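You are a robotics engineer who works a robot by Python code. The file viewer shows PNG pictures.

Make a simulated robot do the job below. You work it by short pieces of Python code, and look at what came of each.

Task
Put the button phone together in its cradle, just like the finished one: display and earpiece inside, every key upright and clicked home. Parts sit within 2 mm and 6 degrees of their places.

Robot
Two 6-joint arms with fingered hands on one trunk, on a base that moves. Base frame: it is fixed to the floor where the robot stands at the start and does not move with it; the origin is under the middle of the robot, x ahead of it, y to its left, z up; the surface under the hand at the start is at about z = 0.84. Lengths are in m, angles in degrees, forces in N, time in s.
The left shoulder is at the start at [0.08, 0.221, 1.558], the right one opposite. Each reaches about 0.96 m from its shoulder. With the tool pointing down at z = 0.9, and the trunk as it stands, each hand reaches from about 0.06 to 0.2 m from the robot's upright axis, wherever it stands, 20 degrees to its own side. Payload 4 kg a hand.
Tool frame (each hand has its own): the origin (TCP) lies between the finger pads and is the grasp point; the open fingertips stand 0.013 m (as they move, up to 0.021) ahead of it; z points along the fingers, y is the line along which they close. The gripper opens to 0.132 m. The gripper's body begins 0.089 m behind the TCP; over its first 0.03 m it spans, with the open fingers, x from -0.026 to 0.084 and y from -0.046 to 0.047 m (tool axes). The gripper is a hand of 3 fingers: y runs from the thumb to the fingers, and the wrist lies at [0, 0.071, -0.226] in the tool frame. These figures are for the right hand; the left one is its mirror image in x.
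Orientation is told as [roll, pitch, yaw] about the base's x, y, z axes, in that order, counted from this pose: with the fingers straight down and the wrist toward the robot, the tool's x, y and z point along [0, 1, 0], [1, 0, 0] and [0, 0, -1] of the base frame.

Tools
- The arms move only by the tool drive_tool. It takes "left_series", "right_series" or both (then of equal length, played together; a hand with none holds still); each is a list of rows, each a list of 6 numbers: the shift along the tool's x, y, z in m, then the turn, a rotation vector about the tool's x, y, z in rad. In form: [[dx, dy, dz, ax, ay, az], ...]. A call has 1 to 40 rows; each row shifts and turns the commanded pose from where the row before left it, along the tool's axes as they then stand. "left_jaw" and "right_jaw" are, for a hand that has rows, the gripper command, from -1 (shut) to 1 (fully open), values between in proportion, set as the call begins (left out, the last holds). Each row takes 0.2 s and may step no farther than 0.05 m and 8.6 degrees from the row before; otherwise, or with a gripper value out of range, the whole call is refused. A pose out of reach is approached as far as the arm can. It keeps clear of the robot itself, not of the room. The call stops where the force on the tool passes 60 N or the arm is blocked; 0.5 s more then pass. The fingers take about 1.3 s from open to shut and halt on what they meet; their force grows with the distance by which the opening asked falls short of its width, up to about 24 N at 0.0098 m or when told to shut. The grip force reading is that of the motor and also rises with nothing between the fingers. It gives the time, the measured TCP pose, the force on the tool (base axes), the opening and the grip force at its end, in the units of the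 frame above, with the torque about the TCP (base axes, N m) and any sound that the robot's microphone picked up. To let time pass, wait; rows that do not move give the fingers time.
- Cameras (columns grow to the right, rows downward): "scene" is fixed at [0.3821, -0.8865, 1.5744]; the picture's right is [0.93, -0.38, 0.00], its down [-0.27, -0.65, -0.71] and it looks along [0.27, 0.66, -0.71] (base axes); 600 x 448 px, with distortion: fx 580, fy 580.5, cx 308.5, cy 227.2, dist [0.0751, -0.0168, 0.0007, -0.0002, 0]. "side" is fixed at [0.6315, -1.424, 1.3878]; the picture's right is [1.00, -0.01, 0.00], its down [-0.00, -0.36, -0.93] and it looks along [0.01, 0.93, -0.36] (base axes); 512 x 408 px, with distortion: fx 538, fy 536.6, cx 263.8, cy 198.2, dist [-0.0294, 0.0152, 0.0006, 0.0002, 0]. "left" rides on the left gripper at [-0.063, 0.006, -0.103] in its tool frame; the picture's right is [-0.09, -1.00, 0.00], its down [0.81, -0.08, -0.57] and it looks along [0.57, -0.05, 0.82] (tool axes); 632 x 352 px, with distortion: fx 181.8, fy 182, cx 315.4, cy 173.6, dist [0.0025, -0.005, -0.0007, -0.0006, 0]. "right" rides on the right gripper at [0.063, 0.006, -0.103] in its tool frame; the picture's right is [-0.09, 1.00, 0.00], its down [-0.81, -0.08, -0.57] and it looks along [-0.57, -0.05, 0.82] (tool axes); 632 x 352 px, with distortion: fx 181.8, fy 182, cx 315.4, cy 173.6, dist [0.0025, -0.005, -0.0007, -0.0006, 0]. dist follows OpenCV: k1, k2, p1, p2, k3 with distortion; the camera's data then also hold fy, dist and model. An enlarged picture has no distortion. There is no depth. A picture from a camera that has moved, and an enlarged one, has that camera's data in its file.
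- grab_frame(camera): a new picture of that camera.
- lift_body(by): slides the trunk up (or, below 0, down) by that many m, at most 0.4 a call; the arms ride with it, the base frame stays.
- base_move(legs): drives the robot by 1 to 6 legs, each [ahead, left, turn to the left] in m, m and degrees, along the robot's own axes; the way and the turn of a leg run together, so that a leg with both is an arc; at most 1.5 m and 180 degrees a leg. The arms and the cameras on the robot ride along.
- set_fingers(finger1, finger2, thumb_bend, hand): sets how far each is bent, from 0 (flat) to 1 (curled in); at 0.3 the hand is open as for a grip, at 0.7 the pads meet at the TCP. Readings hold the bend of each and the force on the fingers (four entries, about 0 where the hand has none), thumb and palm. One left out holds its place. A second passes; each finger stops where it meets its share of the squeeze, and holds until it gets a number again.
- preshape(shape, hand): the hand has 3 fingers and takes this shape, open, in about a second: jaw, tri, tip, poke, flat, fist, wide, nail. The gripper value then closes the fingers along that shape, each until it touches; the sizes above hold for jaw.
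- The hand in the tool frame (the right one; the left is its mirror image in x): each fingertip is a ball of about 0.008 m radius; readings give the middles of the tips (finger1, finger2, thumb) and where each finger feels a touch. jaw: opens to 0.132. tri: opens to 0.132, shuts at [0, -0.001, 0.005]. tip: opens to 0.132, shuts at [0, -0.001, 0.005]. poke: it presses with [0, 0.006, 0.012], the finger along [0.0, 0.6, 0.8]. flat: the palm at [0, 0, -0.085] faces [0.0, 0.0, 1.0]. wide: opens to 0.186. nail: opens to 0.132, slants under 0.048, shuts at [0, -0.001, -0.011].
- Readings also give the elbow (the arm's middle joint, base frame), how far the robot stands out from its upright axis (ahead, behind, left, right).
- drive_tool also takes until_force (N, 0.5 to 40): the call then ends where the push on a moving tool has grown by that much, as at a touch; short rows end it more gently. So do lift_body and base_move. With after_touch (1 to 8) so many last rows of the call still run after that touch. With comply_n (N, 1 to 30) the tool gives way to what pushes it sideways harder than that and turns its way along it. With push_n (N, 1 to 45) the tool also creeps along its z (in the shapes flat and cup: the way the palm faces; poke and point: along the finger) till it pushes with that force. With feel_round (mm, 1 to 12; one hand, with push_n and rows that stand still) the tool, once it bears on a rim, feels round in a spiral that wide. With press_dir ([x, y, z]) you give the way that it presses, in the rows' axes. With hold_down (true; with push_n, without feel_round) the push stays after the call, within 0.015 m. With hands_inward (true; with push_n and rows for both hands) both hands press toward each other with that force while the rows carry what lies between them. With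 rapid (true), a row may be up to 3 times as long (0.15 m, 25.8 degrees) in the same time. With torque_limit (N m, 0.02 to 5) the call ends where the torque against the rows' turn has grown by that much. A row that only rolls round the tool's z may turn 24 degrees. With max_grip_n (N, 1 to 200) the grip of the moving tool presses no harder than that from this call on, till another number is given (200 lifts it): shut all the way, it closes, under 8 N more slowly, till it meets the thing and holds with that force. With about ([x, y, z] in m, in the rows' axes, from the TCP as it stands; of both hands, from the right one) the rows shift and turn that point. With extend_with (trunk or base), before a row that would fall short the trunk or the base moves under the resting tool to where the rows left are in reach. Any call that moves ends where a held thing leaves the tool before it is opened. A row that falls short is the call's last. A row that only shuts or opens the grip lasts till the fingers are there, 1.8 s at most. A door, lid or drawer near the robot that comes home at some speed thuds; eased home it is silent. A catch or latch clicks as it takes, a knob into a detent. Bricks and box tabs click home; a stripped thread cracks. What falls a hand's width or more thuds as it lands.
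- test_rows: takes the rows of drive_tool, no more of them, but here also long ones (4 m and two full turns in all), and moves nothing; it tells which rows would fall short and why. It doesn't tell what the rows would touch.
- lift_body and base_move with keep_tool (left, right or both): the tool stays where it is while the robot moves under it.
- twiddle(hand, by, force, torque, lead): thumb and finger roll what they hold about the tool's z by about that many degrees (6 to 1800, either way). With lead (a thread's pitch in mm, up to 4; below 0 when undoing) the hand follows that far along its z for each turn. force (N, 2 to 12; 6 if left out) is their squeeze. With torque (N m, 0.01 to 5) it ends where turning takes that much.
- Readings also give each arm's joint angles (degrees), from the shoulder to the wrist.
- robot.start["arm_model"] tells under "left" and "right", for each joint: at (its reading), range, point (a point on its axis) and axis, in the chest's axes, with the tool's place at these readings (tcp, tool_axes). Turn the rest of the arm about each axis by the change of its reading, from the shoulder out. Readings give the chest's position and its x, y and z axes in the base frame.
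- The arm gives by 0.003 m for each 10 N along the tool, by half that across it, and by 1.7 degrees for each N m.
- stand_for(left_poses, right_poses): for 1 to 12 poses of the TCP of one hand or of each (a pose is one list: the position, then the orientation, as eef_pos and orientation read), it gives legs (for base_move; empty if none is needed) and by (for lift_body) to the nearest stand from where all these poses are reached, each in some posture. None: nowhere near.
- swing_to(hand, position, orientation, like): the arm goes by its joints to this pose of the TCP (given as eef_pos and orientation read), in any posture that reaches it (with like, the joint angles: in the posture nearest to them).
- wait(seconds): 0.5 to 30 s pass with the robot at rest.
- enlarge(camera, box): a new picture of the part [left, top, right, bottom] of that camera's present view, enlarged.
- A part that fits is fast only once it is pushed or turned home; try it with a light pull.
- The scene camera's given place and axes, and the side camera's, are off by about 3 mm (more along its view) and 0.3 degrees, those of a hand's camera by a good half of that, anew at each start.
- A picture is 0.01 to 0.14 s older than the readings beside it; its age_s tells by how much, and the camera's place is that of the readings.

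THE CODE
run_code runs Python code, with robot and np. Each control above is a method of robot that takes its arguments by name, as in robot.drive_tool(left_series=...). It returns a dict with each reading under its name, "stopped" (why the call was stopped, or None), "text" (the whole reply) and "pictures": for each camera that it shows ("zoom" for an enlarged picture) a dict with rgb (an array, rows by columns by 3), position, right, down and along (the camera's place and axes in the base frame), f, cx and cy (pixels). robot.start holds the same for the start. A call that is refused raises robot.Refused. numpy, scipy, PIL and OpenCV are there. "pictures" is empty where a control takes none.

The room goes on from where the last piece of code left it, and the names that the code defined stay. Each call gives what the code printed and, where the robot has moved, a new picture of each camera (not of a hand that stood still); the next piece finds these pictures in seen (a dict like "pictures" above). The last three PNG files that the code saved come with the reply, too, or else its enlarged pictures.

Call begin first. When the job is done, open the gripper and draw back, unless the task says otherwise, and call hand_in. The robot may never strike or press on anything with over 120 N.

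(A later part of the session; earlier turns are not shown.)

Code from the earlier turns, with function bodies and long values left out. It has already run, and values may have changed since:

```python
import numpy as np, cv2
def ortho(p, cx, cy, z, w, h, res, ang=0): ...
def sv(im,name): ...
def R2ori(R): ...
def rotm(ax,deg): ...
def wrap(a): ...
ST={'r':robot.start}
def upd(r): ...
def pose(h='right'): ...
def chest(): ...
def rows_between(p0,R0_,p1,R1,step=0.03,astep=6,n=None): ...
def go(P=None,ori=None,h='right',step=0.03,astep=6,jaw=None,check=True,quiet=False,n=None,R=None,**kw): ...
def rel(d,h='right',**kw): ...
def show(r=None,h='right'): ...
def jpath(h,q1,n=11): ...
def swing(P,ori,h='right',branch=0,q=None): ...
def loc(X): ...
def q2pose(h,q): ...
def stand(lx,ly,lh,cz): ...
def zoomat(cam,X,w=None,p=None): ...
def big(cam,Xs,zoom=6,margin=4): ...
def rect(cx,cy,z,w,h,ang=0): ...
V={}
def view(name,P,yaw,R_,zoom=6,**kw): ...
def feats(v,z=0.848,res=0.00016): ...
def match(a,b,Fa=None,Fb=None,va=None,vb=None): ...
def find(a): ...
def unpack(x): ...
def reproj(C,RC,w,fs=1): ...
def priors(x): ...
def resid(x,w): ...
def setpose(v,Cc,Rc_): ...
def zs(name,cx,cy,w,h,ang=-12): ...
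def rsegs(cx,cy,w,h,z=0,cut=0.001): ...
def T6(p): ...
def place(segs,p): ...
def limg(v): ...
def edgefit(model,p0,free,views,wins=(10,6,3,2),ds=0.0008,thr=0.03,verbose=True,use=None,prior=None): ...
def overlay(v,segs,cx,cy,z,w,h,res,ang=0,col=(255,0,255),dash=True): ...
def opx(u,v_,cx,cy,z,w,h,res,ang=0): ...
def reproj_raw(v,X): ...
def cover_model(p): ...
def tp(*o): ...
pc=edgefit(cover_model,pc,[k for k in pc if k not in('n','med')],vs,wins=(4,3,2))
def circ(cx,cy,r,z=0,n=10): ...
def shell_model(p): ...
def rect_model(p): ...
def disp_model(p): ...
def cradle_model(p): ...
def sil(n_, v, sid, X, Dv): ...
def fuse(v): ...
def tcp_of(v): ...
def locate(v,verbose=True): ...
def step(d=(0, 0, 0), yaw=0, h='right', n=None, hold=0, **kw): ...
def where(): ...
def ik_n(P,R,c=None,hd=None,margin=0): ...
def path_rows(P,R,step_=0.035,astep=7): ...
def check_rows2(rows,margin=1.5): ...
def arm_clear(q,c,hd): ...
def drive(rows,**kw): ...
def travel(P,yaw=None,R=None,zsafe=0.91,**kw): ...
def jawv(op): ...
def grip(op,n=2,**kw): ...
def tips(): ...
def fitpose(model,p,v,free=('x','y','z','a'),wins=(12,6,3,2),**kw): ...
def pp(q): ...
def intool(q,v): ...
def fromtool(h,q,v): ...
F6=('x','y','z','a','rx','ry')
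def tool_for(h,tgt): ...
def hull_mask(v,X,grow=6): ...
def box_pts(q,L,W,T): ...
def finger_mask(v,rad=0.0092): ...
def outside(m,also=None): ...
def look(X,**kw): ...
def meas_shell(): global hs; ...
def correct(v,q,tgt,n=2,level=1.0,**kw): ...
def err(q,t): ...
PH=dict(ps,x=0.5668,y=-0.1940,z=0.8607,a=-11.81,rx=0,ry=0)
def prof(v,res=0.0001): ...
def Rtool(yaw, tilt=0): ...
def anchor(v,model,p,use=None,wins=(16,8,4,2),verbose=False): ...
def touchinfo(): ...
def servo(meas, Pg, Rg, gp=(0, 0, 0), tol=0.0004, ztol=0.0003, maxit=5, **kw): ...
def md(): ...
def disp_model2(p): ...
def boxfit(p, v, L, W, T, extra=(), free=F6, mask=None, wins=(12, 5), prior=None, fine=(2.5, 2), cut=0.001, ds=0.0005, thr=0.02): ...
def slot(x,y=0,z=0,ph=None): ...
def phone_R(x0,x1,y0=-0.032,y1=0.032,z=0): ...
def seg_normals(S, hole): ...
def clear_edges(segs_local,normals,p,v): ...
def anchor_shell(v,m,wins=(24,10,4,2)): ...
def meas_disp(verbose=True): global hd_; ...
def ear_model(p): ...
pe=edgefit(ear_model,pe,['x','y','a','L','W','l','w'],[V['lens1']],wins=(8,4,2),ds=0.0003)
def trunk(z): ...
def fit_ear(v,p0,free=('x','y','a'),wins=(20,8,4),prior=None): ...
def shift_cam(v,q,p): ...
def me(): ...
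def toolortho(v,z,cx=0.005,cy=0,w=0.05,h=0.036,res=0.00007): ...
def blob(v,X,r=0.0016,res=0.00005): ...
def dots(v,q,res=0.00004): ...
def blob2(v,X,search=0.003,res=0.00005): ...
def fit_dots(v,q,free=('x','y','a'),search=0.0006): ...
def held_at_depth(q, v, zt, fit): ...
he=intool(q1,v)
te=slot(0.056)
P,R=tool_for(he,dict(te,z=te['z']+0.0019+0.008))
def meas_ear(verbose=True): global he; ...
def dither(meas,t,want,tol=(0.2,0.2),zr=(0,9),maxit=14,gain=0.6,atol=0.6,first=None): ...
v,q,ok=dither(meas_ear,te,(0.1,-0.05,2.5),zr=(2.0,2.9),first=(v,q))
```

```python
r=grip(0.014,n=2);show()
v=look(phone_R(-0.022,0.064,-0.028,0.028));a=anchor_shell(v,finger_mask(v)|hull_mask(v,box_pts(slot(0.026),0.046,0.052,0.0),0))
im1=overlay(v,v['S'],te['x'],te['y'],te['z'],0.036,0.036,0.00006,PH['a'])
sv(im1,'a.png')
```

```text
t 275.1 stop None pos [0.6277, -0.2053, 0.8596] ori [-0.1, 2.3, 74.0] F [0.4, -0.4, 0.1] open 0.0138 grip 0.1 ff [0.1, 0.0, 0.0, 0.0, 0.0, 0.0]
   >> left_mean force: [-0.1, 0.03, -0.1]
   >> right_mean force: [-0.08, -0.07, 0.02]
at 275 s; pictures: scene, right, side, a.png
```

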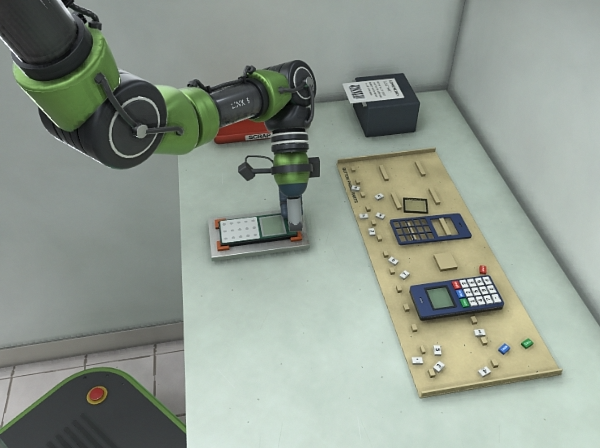

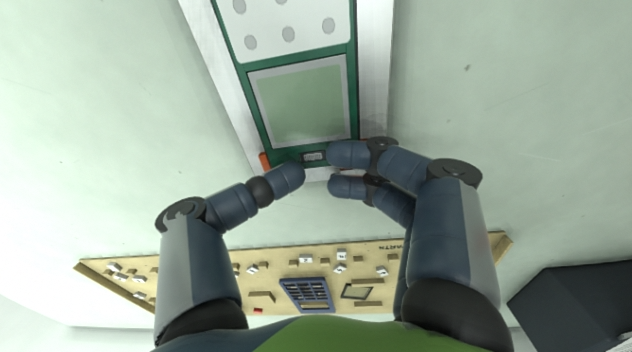

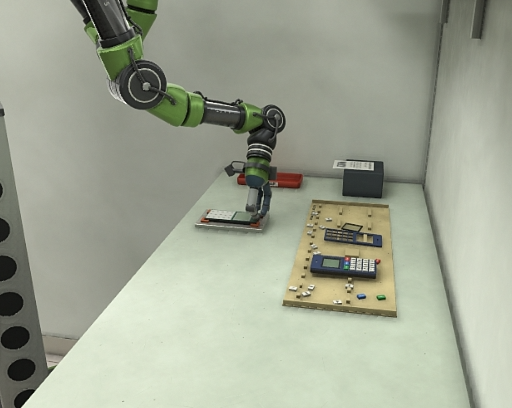

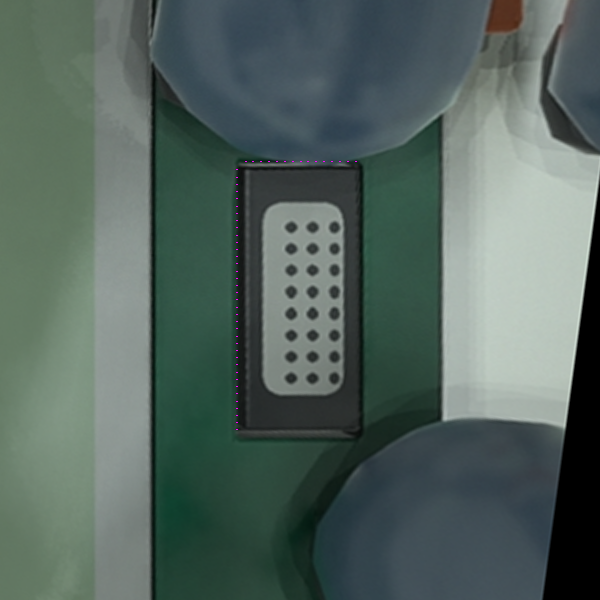

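```python
def fin_model(p): return place(rsegs(0,0,0.132,0.06,0,0.005)+rsegs(0.056,0,0.0024,0.011,0,0.0005),p)
ce=opx(526,333,0.813,-0.444,0.8625,0.15,0.07,0.00013,-12)
pf=dict(x=ce[0],y=ce[1],z=0.8625,a=168)
pf=edgefit(fin_model,pf,['x','y','z','a'],[V[k] for k in ('fin1','fin2','fin4','fin6','fin7')],wins=(6,3,2))
s_=slot(0.056,0,-0.003,dict(pf,rx=0,ry=0))
ims=[ortho(V[k],s_['x'],s_['y'],s_['z'],0.012,0.02,0.00004,pf['a']) for k in ('fin6','fin7','fin1','fin4')]
ims=[np.clip(i*2.0,0,255) for i in ims]+[ortho(v,te['x'],te['y'],te['z'],0.012,0.02,0.00004,PH['a'])]
for i in ims: i[::4,150]=(255,0,255);i[250,::4]=(255,0,255)
sv(np.hstack(ims),'a.png')
```

```text
{'x': 804.92, 'y': -450.75, 'z': 862.02, 'a': 168.12, 'n': 2205.0, 'med': 0.14}
at 275 s; pictures: a.png
```

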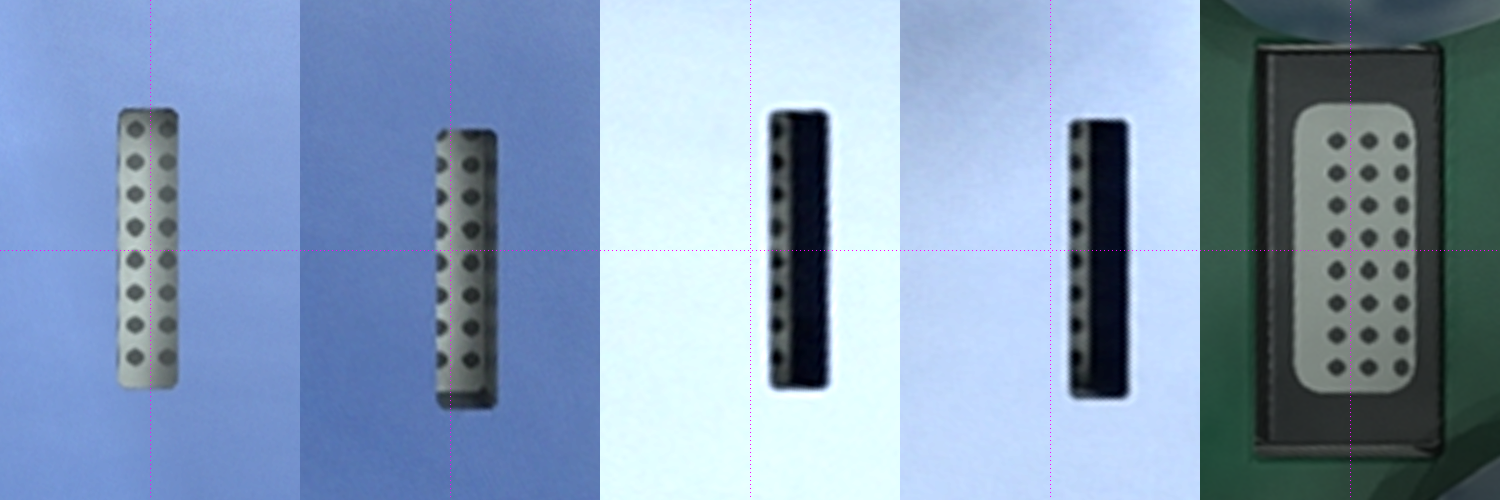

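```python
step([0,0,0.02],n=4)
travel([0.63,-0.205,0.90],120,zsafe=0.88);trunk(1.45)
travel([0.63,-0.205,0.91],168.2)
upd(robot.preshape(shape='poke',hand='right'));print(tips());r=upd(robot.wait(seconds=1.5));print(tips());show()
sv(zoomat('side',pose()[0]),'c.png');sv(zoomat('scene',pose()[0]),'b.png')
```

```text
chest [ 0.1073 -0.2024  1.4513]
[[ 0.0126  0.0125 -0.0209]
 [-0.0117  0.0102 -0.0205]
 [-0.0005  0.0261 -0.0114]]
[[ 0.012   0.0128 -0.0221]
 [-0.0125  0.011  -0.0233]
 [-0.0002  0.0262 -0.0132]]
t 286.4 stop None pos [0.6285, -0.2038, 0.9101] ori [-0.2, 0.2, 168.3] F [0.0, -0.6, -0.9] open 0.0 grip 0.0 ff [0.1, 0.0, 0.0, 0.0, 0.0, 0.0]
   >> left_mean force: [0.15, 0.02, -0.09]
   >> right_mean force: [0.02, -0.04, -0.26]
at 286 s; pictures: scene, right, left, side, c.png, b.png
```

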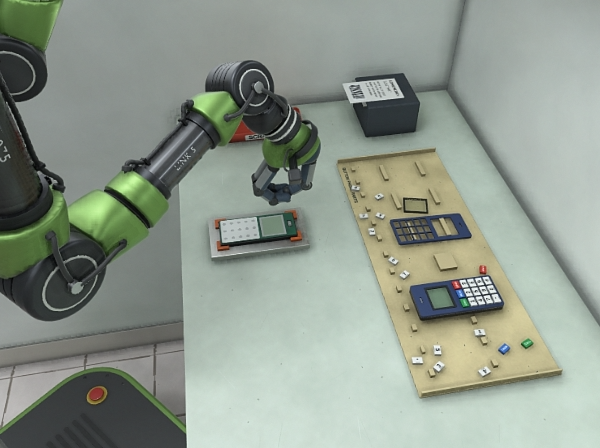

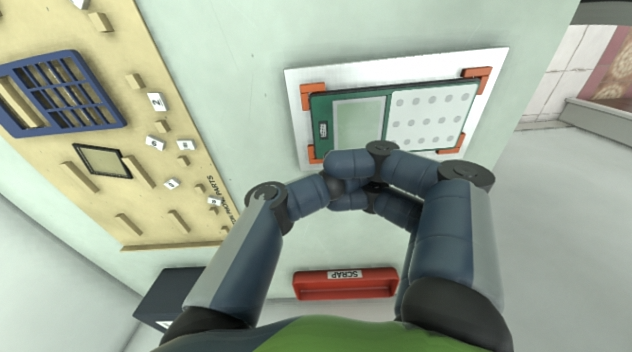

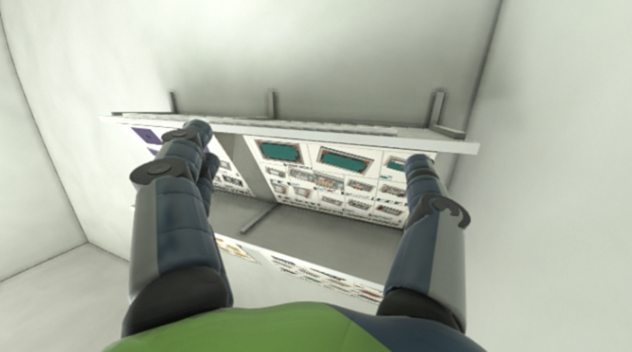

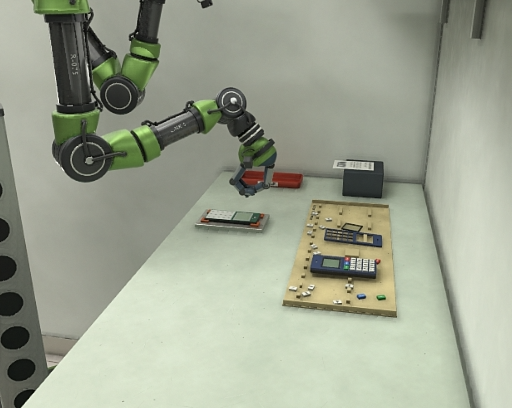

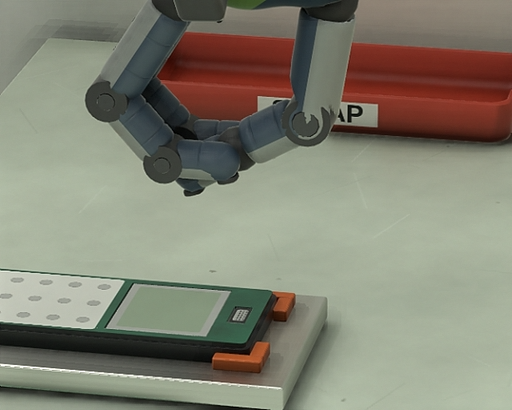

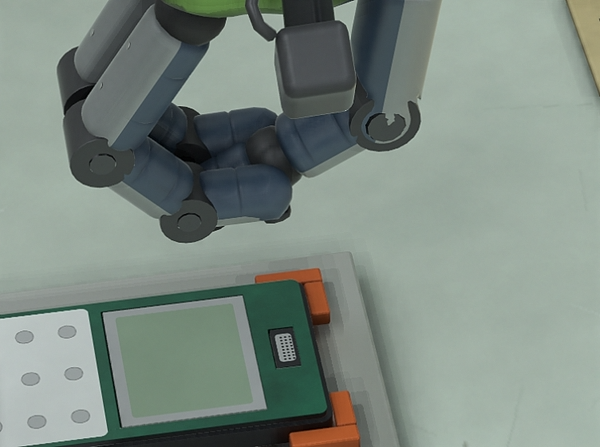

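```python
upd(robot.preshape(shape='jaw',hand='right'));grip(0.132);print(tips()*1000)
ims=[]
for f,t_ in ((0.05,0.4),(0.05,0.55),(0.0,0.7)):
    r=upd(robot.set_fingers(finger1=f,finger2=f,thumb_bend=t_,hand='right'));upd(robot.wait(seconds=0.5));print(f,t_,(tips()*1000).round(1).tolist(),ST['r']['right_bend'],ST['r']['right_shape'])
    ims.append(zoomat('side',pose()[0]+[-0.02,0,0.02],w=120)['rgb'])
sv(np.hstack(ims),'a.png')
```

```text
[[ 11.9  73.8   5.4]
 [-11.7  74.    5.8]
 [ -0.1 -74.8   4.2]]
0.05 0.4 [[12.4, 95.2, -5.8], [-12.1, 91.8, -4.1], [-0.1, -74.3, 3.0]] [0.08, 0.12, 0.32] fingers
0.05 0.55 [[11.4, 88.4, -2.4], [-11.8, 99.0, -9.2], [-0.4, -49.0, 8.0]] [0.13, 0.05, 0.37] fingers
0.0 0.7 [[12.1, 85.9, 1.0], [-11.8, 101.9, -11.8], [0.1, -24.0, 6.1]] [0.17, 0.02, 0.63] fingers
at 294 s; pictures: scene, right, side, a.png
```

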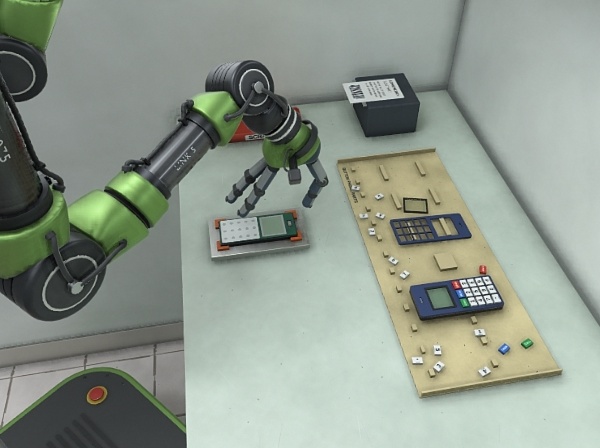

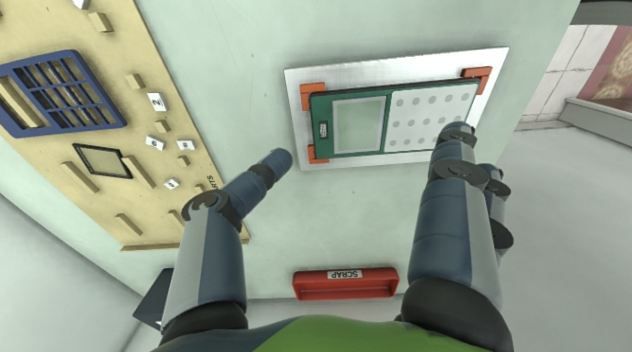

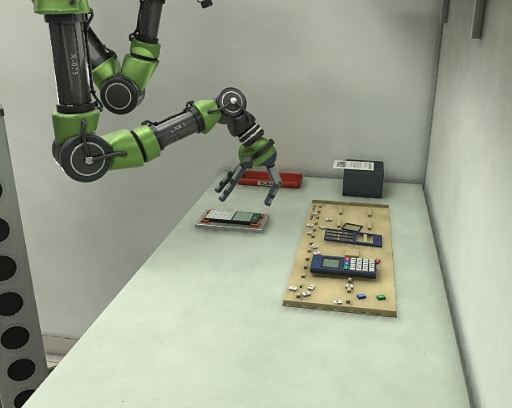

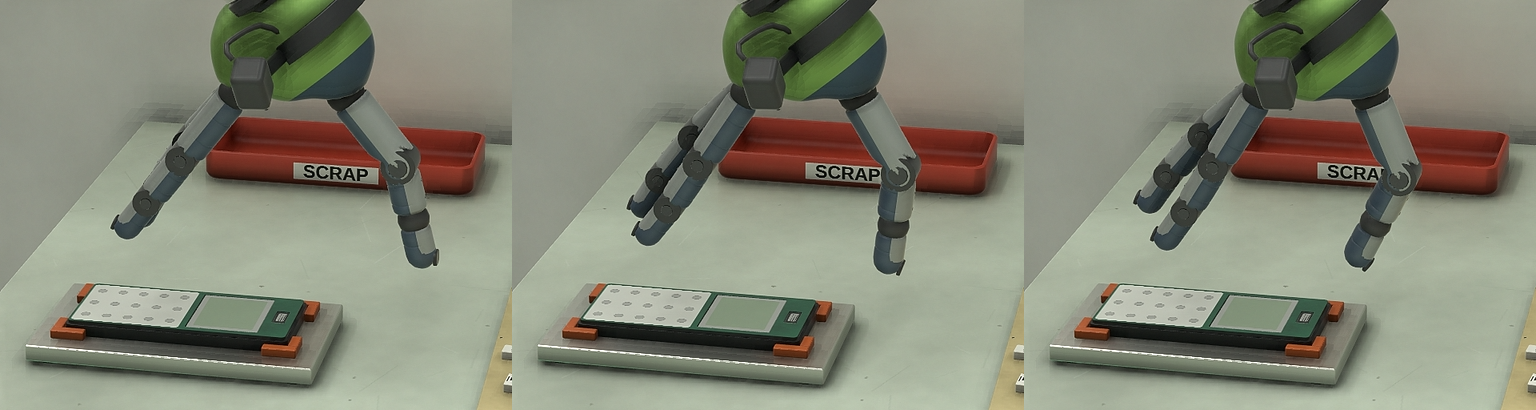

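```python
upd(robot.preshape(shape='jaw',hand='right'));grip(0.12,n=3);print(tips()*1000)
THB=np.array([0,-0.0688,0.0043])
def sounds(r): return [l for l in r['text'].split('\n') if any(w in l.lower() for w in ('sound','click','thud','heard','crack','snap','microphone'))]
def meas_shellonly():
    v=look(phone_R(-0.03,0.064,-0.028,0.028));anchor_shell(v,finger_mask(v)|hull_mask(v,box_pts(slot(0.026),0.046,0.052,0.0),0));return v
def xyz(s): return np.array([s['x'],s['y'],s['z']])
def press(F,dz=0.0006,nmax=30,back=0.008):
    out=[]
    for k in range(nmax):
        r=step([0,0,-dz],hold=2);f=r['right_mean force'];s=sounds(r)
        out.append((round(r['right_eef_pos'][2]*1000,1),round(f[2],1),r['right_finger forces'][4],s or ''))
        if max(f[2],r['right_finger forces'][4])>F or r['stopped']: break
    print(out,r.get('right_touch'))
    if back: r=step([0,0,back],n=2);print(sounds(r))
Rg=Rtool(168.2,-10)
Pg=xyz(slot(0.056,0,0.008+0.004))
travel(Pg-Rg@THB,R=Rg,zsafe=0.90)
v=servo(meas_shellonly,Pg-[0,0,0.002],Rg,THB,tol=0.001,ztol=0.001,maxit=3)
press(8)
sv(v,'a.png')
```

```text
[[ 11.6  67.1   4.9]
 [-13.   67.9   4.9]
 [ -0.2 -68.9   4. ]]
   servo 0 [ 0.57  0.19 -1.67] [ 0.03 -0.41 -0.05]
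   servo 1 [ 0.46 -0.04 -0.34] [ 0.25 -0.1  -0.08]
[(886.1, 0.0, 0.0, ''), (884.4, 0.3, 0.1, ''), (883.9, 0.6, 0.7, ''), (884.3, 2.1, 2.6, ''), (883.8, 2.5, 2.2, ''), (883.5, 3.5, 4.2, ''), (883.5, 5.9, 5.9, ''), (883.7, 6.1, 6.2, ''), (884.4, 7.6, 7.6, ''), (884.9, 8.1, 8.1, '')] [None, None, [-0.0012, -0.0765, 0.011]]
[]
at 307 s; pictures: scene, right, side, a.png
```

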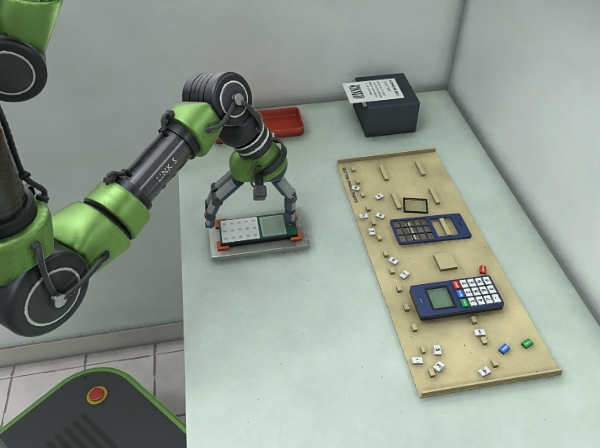

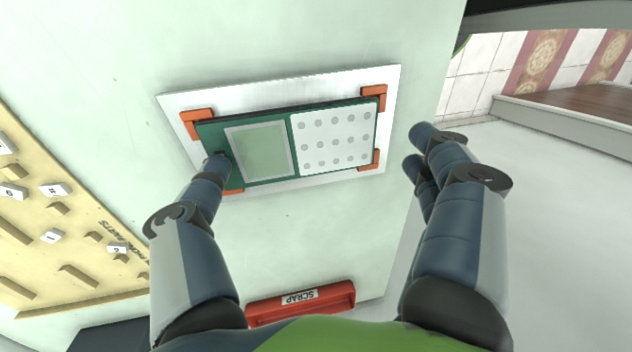

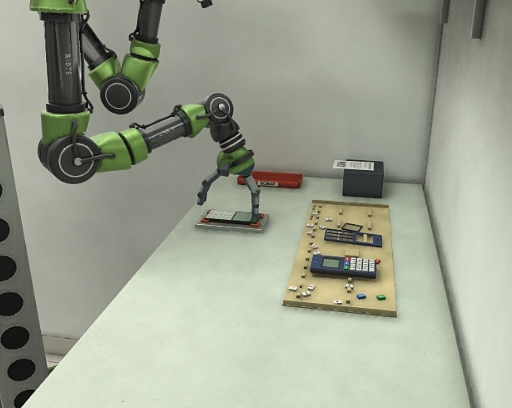

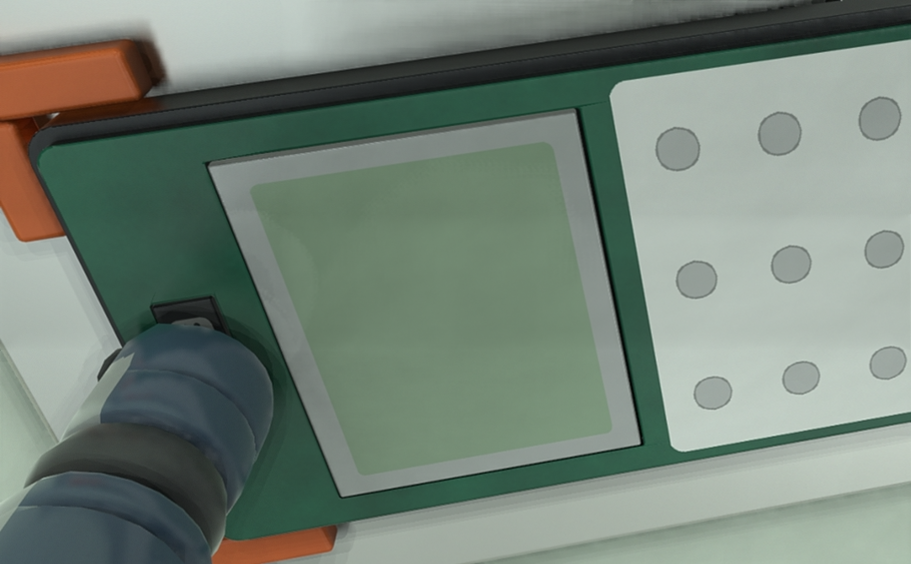

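```python
step([0,0,0.015],n=2);grip(0.042,n=3);print(tips()*1000)
NT=np.array([0,-0.0335,0.0144])
Rg=Rtool(168.2,-12)
Pg=xyz(slot(0.056,0,0.005))
travel(Pg-Rg@NT,R=Rg,zsafe=0.885)
v=servo(meas_shellonly,Pg-[0,0,0.003],Rg,NT,tol=0.0008,ztol=0.001,maxit=3)
press(9,back=0)
v=meas_shellonly();p,Rt=tcp_of(v);print('touch in phone',(T6(PH)[0].T@(p+Rt@np.array(ST['r']['right_touch'][2])-xyz(PH))*1000).round(1),tips()*1000)
sv(zoomat('side',Pg),'b.png')
r=step([0,0,0.012],n=2);print(sounds(r))
Pg=xyz(slot(0.026,0,0.003))
v=servo(meas_shellonly,Pg,Rg,NT,tol=0.003,ztol=0.001,maxit=2)
press(9,back=0.015)
```

```text
[[ 12.3  28.6   4.5]
 [-11.9  29.4   5.4]
 [  1.1 -29.3   4.4]]
   servo 0 [-0.58  0.82 -2.78] [-0.19 -0.13  0.02]
   servo 1 [-0.32 -0.59 -0.36] [-0.17 -0.02  0.  ]
[(881.8, -0.0, 0.0, ''), (881.9, -0.2, 0.0, ''), (880.6, 0.3, 0.4, ''), (880.6, 0.3, 0.3, ''), (882.8, 1.7, 1.7, ['heard: snap']), (882.1, 4.3, 5.0, ''), (881.7, 5.6, 6.1, ''), (882.0, 7.1, 6.8, ''), (881.7, 5.6, 6.7, ''), (881.6, 9.4, 9.3, '')] [None, None, [0.001, -0.0316, 0.0128]]
touch in phone [54.1  0.4  1.5] [[ 12.3  28.6   4.5]
 [-11.9  29.4   5.4]
 [  0.6 -29.8   3.9]]
[]
   servo 0 [-29.39   4.68  -4.32] [-0.18 -0.1  -0.  ]
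   servo 1 [-0.16  0.3  -0.53] [-0.19 -0.05 -0.02]
[(884.9, 0.1, 0.0, ''), (884.5, 0.4, 0.1, ''), (883.3, 0.2, 0.0, ''), (883.1, -0.4, 0.0, ''), (881.9, 0.0, 0.0, ''), (881.9, -0.3, 0.1, ''), (881.5, 0.8, 1.6, ''), (881.5, 2.1, 2.8, ['heard: snap']), (881.9, 3.9, 4.2, ''), (882.0, 5.6, 4.7, ''), (881.7, 6.6, 6.9, ''), (881.7, 8.0, 8.7, ''), (881.6, 11.0, 10.8, '')] [None, None, [0.0026, -0.0324, 0.0147]]
[]
at 333 s; pictures: scene, right, side, b.png
```

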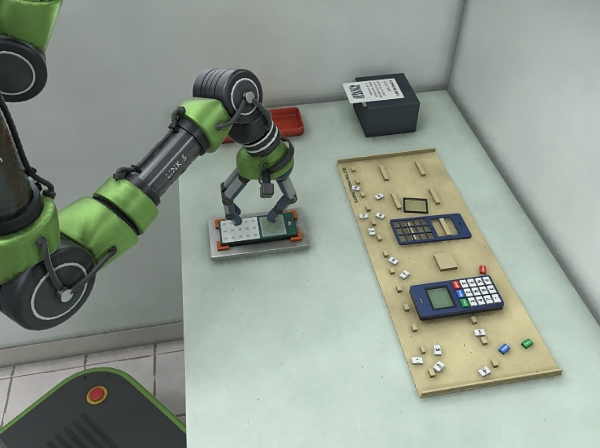

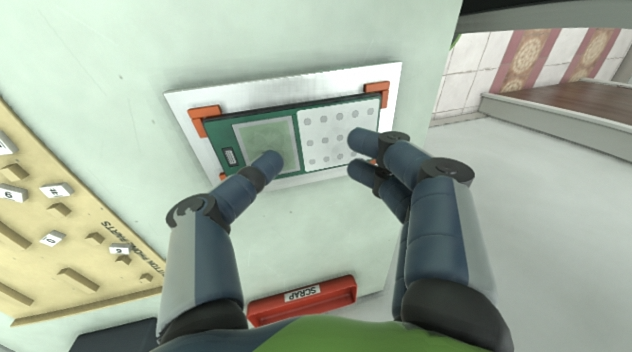

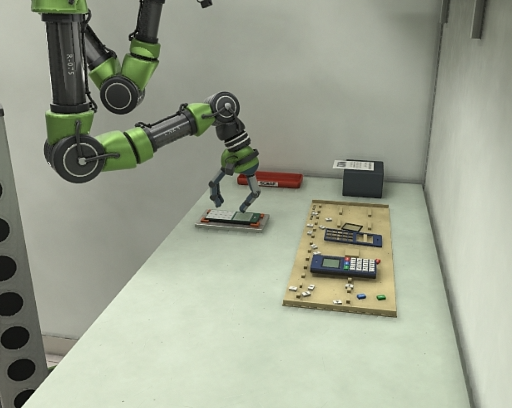

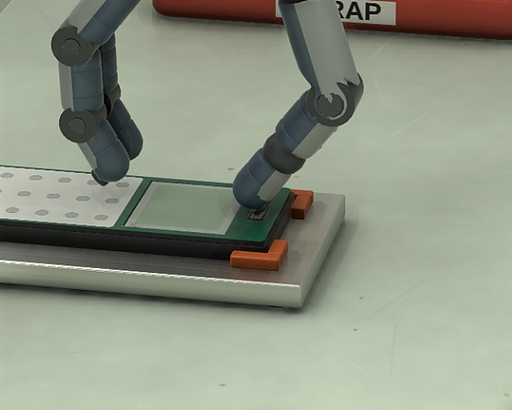

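```python
step([0,0,0.015],n=2);grip(0.11)
travel([0.59,-0.19,0.90],168.2,zsafe=0.9)
v=look(phone_R(-0.066,0.066));anchor_shell(v,finger_mask(v)|hull_mask(v,box_pts(slot(0.026),0.046,0.052,0.0),0))
sv(overlay(v,[],PH['x'],PH['y'],PH['z'],0.15,0.08,0.00012,PH['a']),'b.png')
V['inside']=v
trunk(1.40);grip(0.069)
pc.update(L=0.132,W=0.06,wx=0.026,wl=0.0386,ww=0.0446,sx=0.056,sl=0.0024,sw=0.011,k0=-0.006,px=0.0126,py=0.0176,hl=0.0106,hw=0.0156)
Rc_,tc_=T6(pc)
Rg=Rc_@np.array([[1,0,0],[0,-1,0],[0,0,-1.]]);print(R2ori(Rg))
GP=np.array([0,0,0.005]);Pg=tc_+Rc_@np.array([-0.010,-0.0015,0.0018])
travel(Pg-Rg@GP+[0,0,0.022],R=Rg)
CV_S=rsegs(0.026,0,0.0386,0.0446)+rsegs(0.056,0,0.0024,0.011,0,0.0005)+[s for i in range(5) for j in(-1,0,1) for s in rsegs(-0.006-i*0.0126,j*0.0176,0.0106,0.0156)]
CV_N=list(seg_normals(CV_S,True));ex=rsegs(0,0,0.132,0.06,0,0.005);CV_S+=ex;CV_N+=list(seg_normals(ex,False))
def cover_fit(v,p,free=('x','y','z','a'),mask=None,wins=(12,6,3,2),all_=False):
    k=clear_edges(CV_S,CV_N,p,v);S=[s for s,a in zip(CV_S,k) if a or all_]
    q=edgefit(lambda w:place(S,w),p,list(free),[v],wins=wins,use=outside(mask) if mask is not None else None,verbose=False)
    return q,place(S,q)
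def mc():
    v=look(box_pts(pc,0.132,0.062,0));q,S=cover_fit(v,pc,mask=finger_mask(v),wins=(20,10,4,2));shift_cam(v,q,pc);v['q']=q;return v
v=servo(mc,Pg+[0,0,0.012],Rg,GP,tol=0.001,ztol=0.002,maxit=2);print(pp(v['q']))
sv(overlay(v,cover_model(pc),pc['x'],pc['y']+0.01,pc['z'],0.15,0.11,0.00015,pc['a']),'a.png')
```

```text
chest [ 0.1082 -0.2031  1.4003]
[-3.02806819e+00 -3.61942155e-02 -1.01186618e+02]
   servo 0 [ 0.51 -0.41 -8.8 ] [ 0.34 -0.32  0.1 ]
   servo 1 [-0.05  0.39 -0.4 ] [-0.13  0.2  -0.03]
x=850.64 y=-299.50 z=850.78 a=-11.25 rx=-0.04 ry=3.03 n=924.00 med=0.18
at 353 s; pictures: scene, right, left, side, b.png, a.png
```

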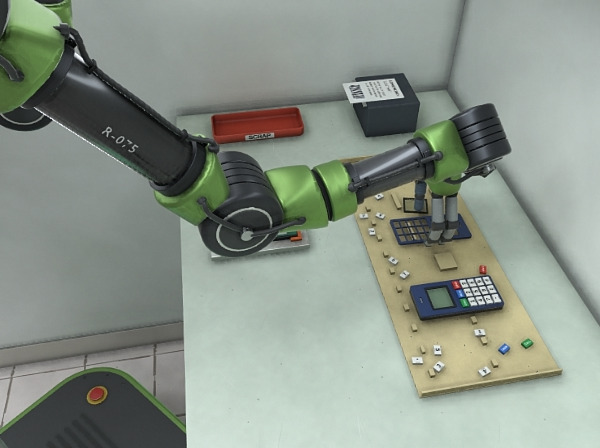

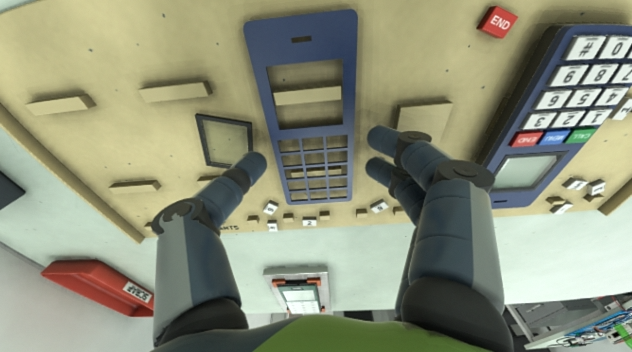

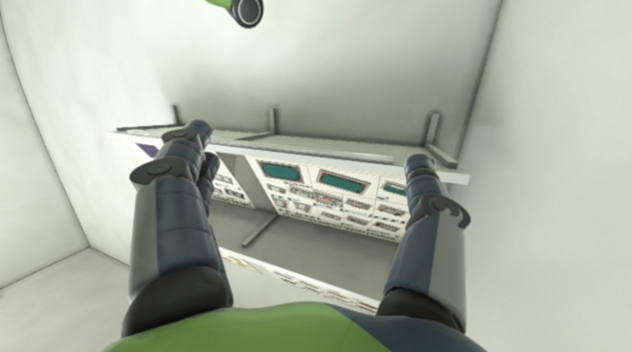

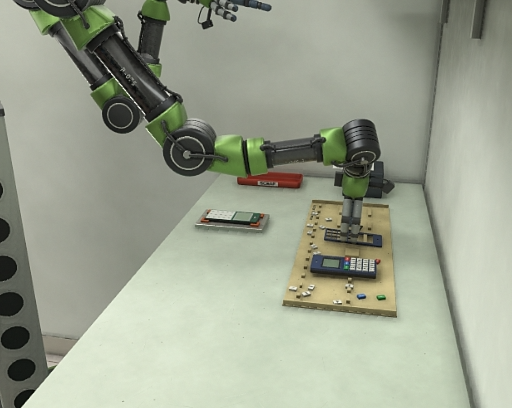

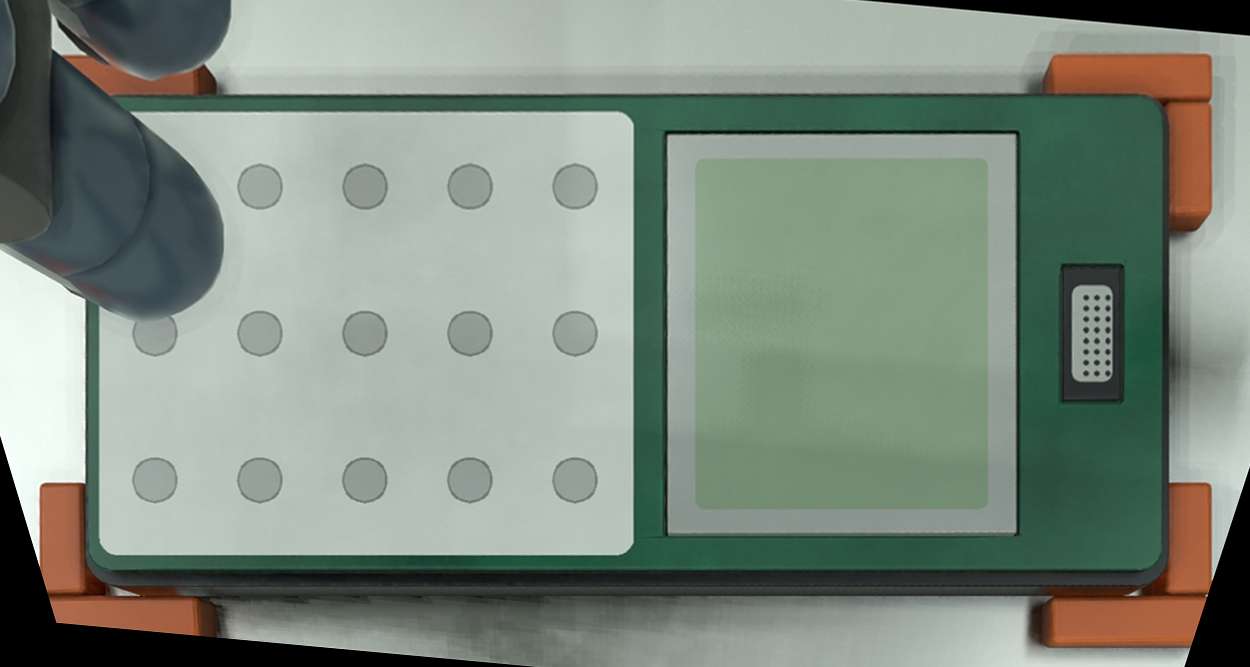

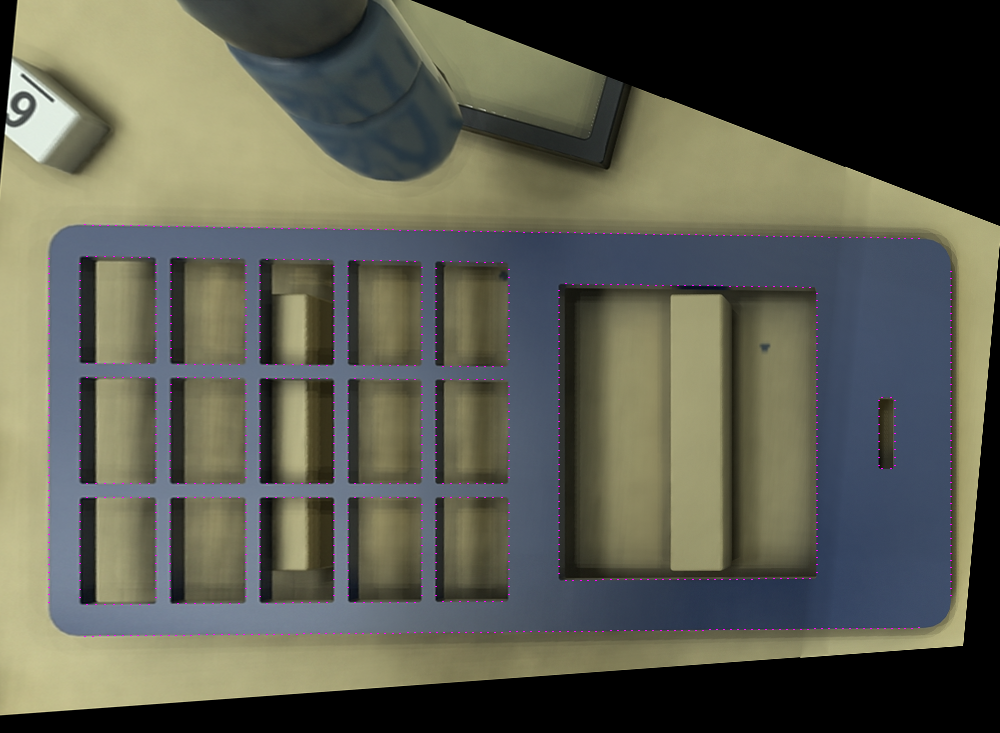

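```python
v=servo(mc,Pg+[0,0,0.0003],Rg,GP,tol=0.0007,ztol=0.0006,maxit=3,until_force=2);print(touchinfo())
Pg2=tc_+Rc_@np.array([-0.010,-0.0002,0.0018])
if ST['r'].get('right_touch') is None:
    v=servo(mc,Pg2,Rg,GP,tol=0.0008,ztol=0.0007,maxit=2);print(touchinfo())
    r=upd(robot.drive_tool(right_series=[[0]*6]*2,right_jaw=-1,max_grip_n=8));show()
    v=look(box_pts(pc,0.132,0.062,0));q,S=cover_fit(v,pc,F6,mask=finger_mask(v),wins=(16,8,4,2));print(pp(q));hc=intool(q,v);print(hc[0]*1000)
sv(zoomat('scene',Pg),'b.png');sv(zoomat('side',Pg),'c.png')
```

```text
servo 0 [ -0.05   0.39 -12.1 ] [-0.13  0.2  -0.03]
t 353.9 stop stopped in row 3 (right hand): the force on the tool changed by as much as was asked; the commanded pose now lies on the row's line, as far along as the tool got pos [0.8417, -0.2984, 0.8607] ori [-2.9, 0.2, -101.2] F [-0.4, -0.1, 1.6] open 0.0686 grip 0.0 ff [0.0, 0.0, 0.0, 0.0, 1.0, 0.0]
   >> right_touch: [-, -, [0.0053, -0.0482, 0.0139]]
   >> stopped in row 3 (right hand): the force on the tool changed by as much as was asked; the commanded pose now lies on the row's line, as far along as the tool got
([None, None, [0.0053, -0.0482, 0.0139]], [0.0, 0.0, 0.0, 0.0, 1.0, 0.0], None)
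at 354 s; pictures: scene, right, side, b.png, c.png
```

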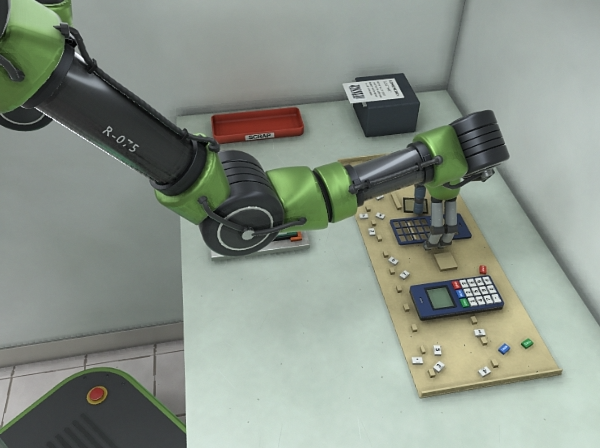

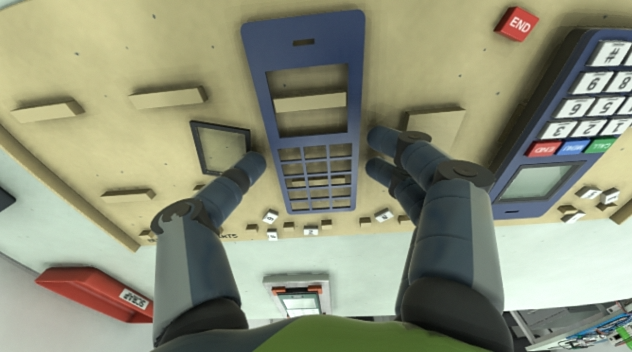

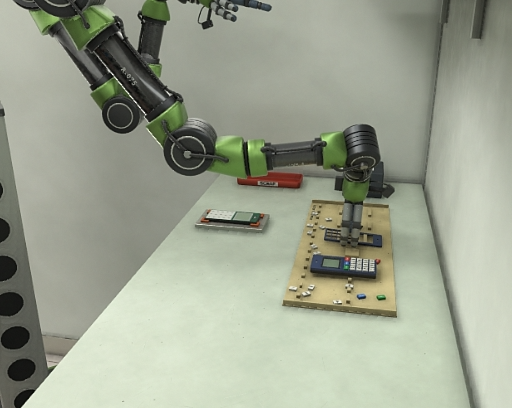

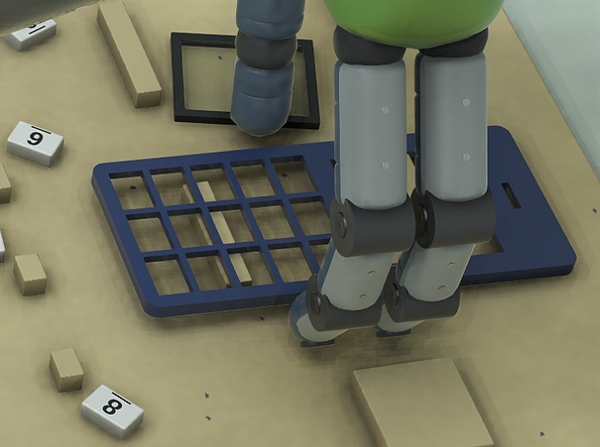

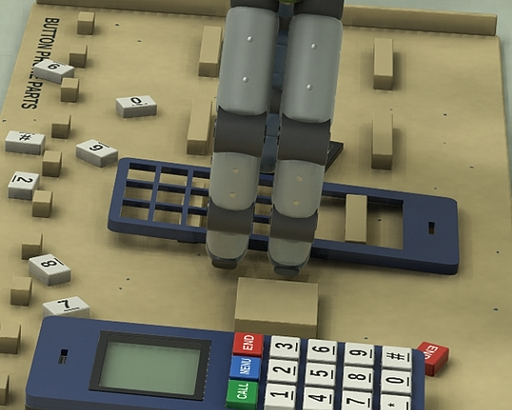

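```python
step([0,0,0.0015]);grip(0.064)
v=servo(mc,Pg+[0,0,0.0003],Rg,GP,tol=0.0007,ztol=0.0006,maxit=3,until_force=2);print(touchinfo())
sv(zoomat('scene',Pg),'b.png');sv(v,'a.png')
```

```text
servo 0 [-0.76 -0.41 -3.97] [-0.09  0.24 -0.04]
   servo 1 [ 0.6   0.04 -0.25] [-0.09  0.24 -0.04]
(None, [0.0, 0.0, 0.0, 0.0, 0.0, 0.1], None)
at 357 s; pictures: scene, right, side, b.png, a.png
```

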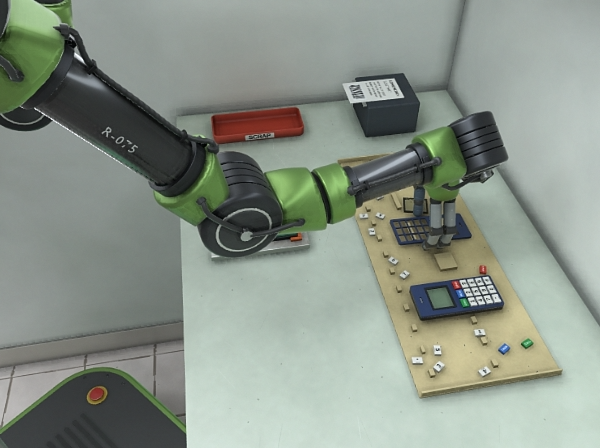

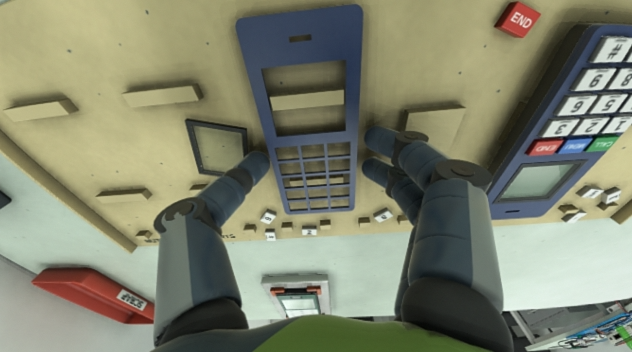

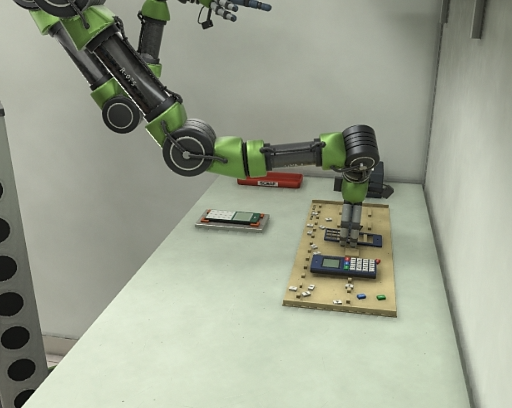

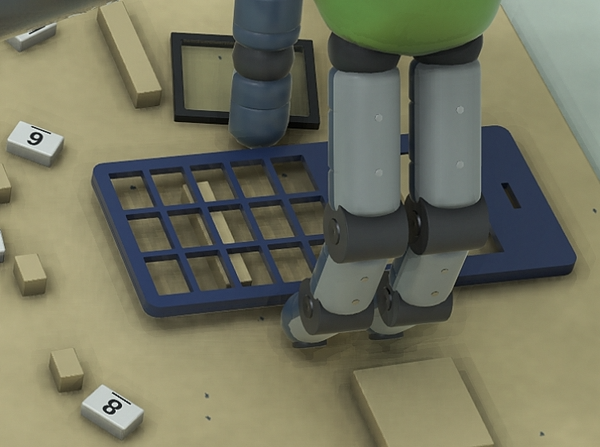

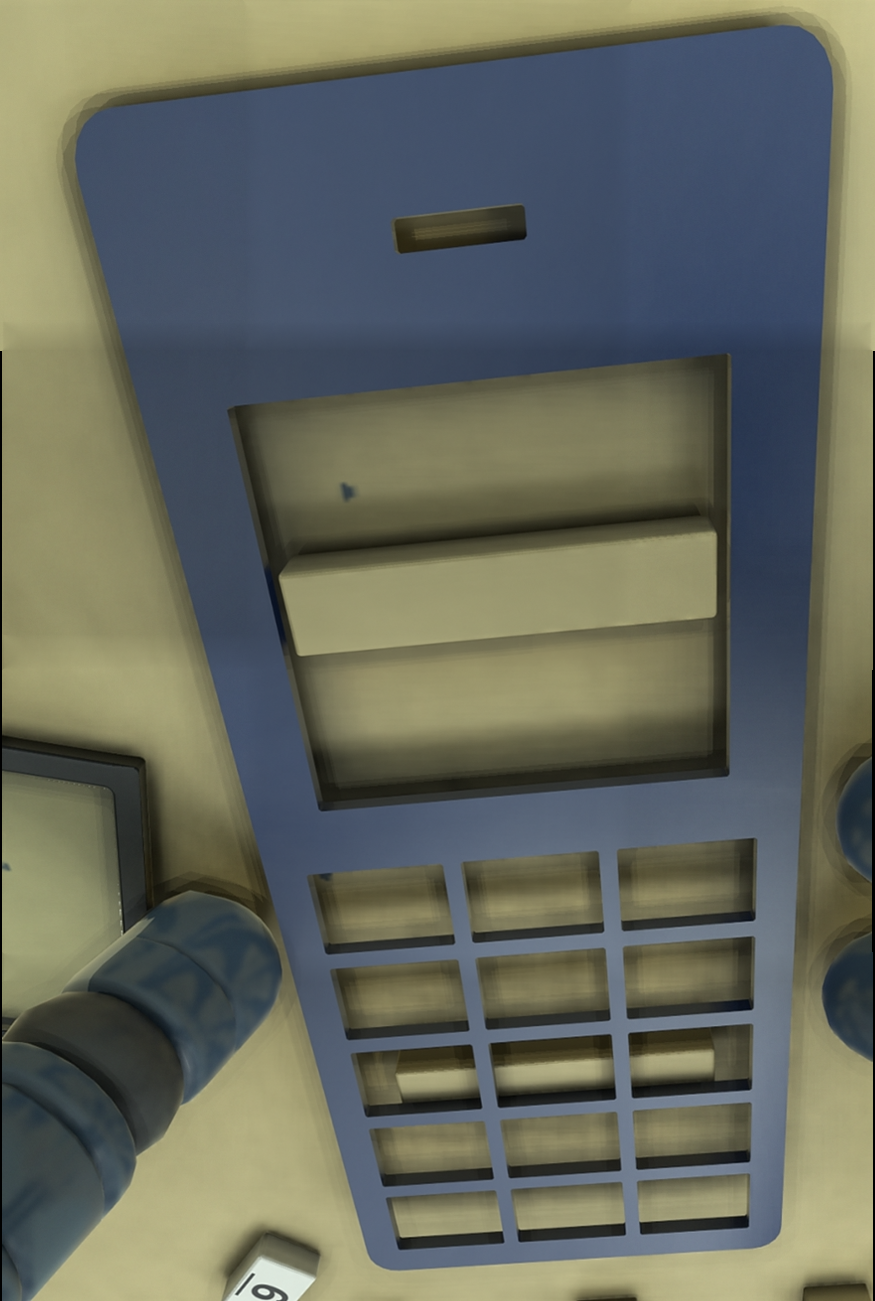

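```python
step(Rc_@np.array([0,0.001,-0.0003]),hold=1)
r=upd(robot.drive_tool(right_series=[[0]*6]*2,right_jaw=-1,max_grip_n=8));show()
v=look(box_pts(pc,0.132,0.062,0));q,S=cover_fit(v,pc,F6,mask=finger_mask(v),wins=(16,8,4,2));print(pp(q));hc=intool(q,v);print(hc[0]*1000)
step([0,0,0.015],n=5,hold=2);show()
v=look(box_pts(pc,0.132,0.062,0)+[0,0,0.015]);q,S=cover_fit(v,fromtool(hc,pc,v),F6,mask=finger_mask(v),wins=(20,10,4,2));print(pp(q));hc=intool(q,v);print(hc[0]*1000)
sv(zoomat('scene',Pg),'b.png');sv(zoomat('side',Pg),'c.png')
```

```text
t 358.6 stop None pos [0.84, -0.2971, 0.8588] ori [-2.8, 0.1, -101.2] F [1.0, 0.9, 1.3] open 0.0547 grip 5.2 ff [1.6, 2.2, 0.0, 0.0, 4.2, 0.1]
   >> left_mean force: [0.28, -0.17, -0.19]
   >> right_mean force: [-0.08, 0.24, 1.0]
   >> right_touch: [[0.0108, 0.0294, 0.0079], [-0.0117, 0.0303, 0.0082], [-0.0006, -0.03, 0.0079]]
x=850.25 y=-299.34 z=851.15 a=-11.07 rx=-0.12 ry=2.94 n=870.00 med=0.19
[10.2570844  -0.01418347  7.70152177]
t 360.0 stop stopped in row 5 (right hand): the held thing left the tool; the commanded pose is now the measured one pos [0.8422, -0.2968, 0.868] ori [-2.9, 0.1, -101.2] F [-0.1, -0.3, 0.4] open 0.0325 grip 0.1 ff [0.1, 0.0, 0.1, 0.1, 0.0, 0.0]
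   >> stopped in row 5 (right hand): the held thing left the tool; the commanded pose is now the measured one
t 360.0 stop stopped in row 5 (right hand): the held thing left the tool; the commanded pose is now the measured one pos [0.8422, -0.2968, 0.868] ori [-2.9, 0.1, -101.2] F [-0.1, -0.3, 0.4] open 0.0325 grip 0.1 ff [0.1, 0.0, 0.1, 0.1, 0.0, 0.0]
   >> stopped in row 5 (right hand): the held thing left the tool; the commanded pose is now the measured one
x=852.55 y=-298.39 z=856.84 a=-12.72 rx=-1.90 ry=7.87 n=300.00 med=0.79
[11.06699973 -0.82094613 10.19404202]
at 361 s; pictures: scene, right, side, b.png, c.png
```

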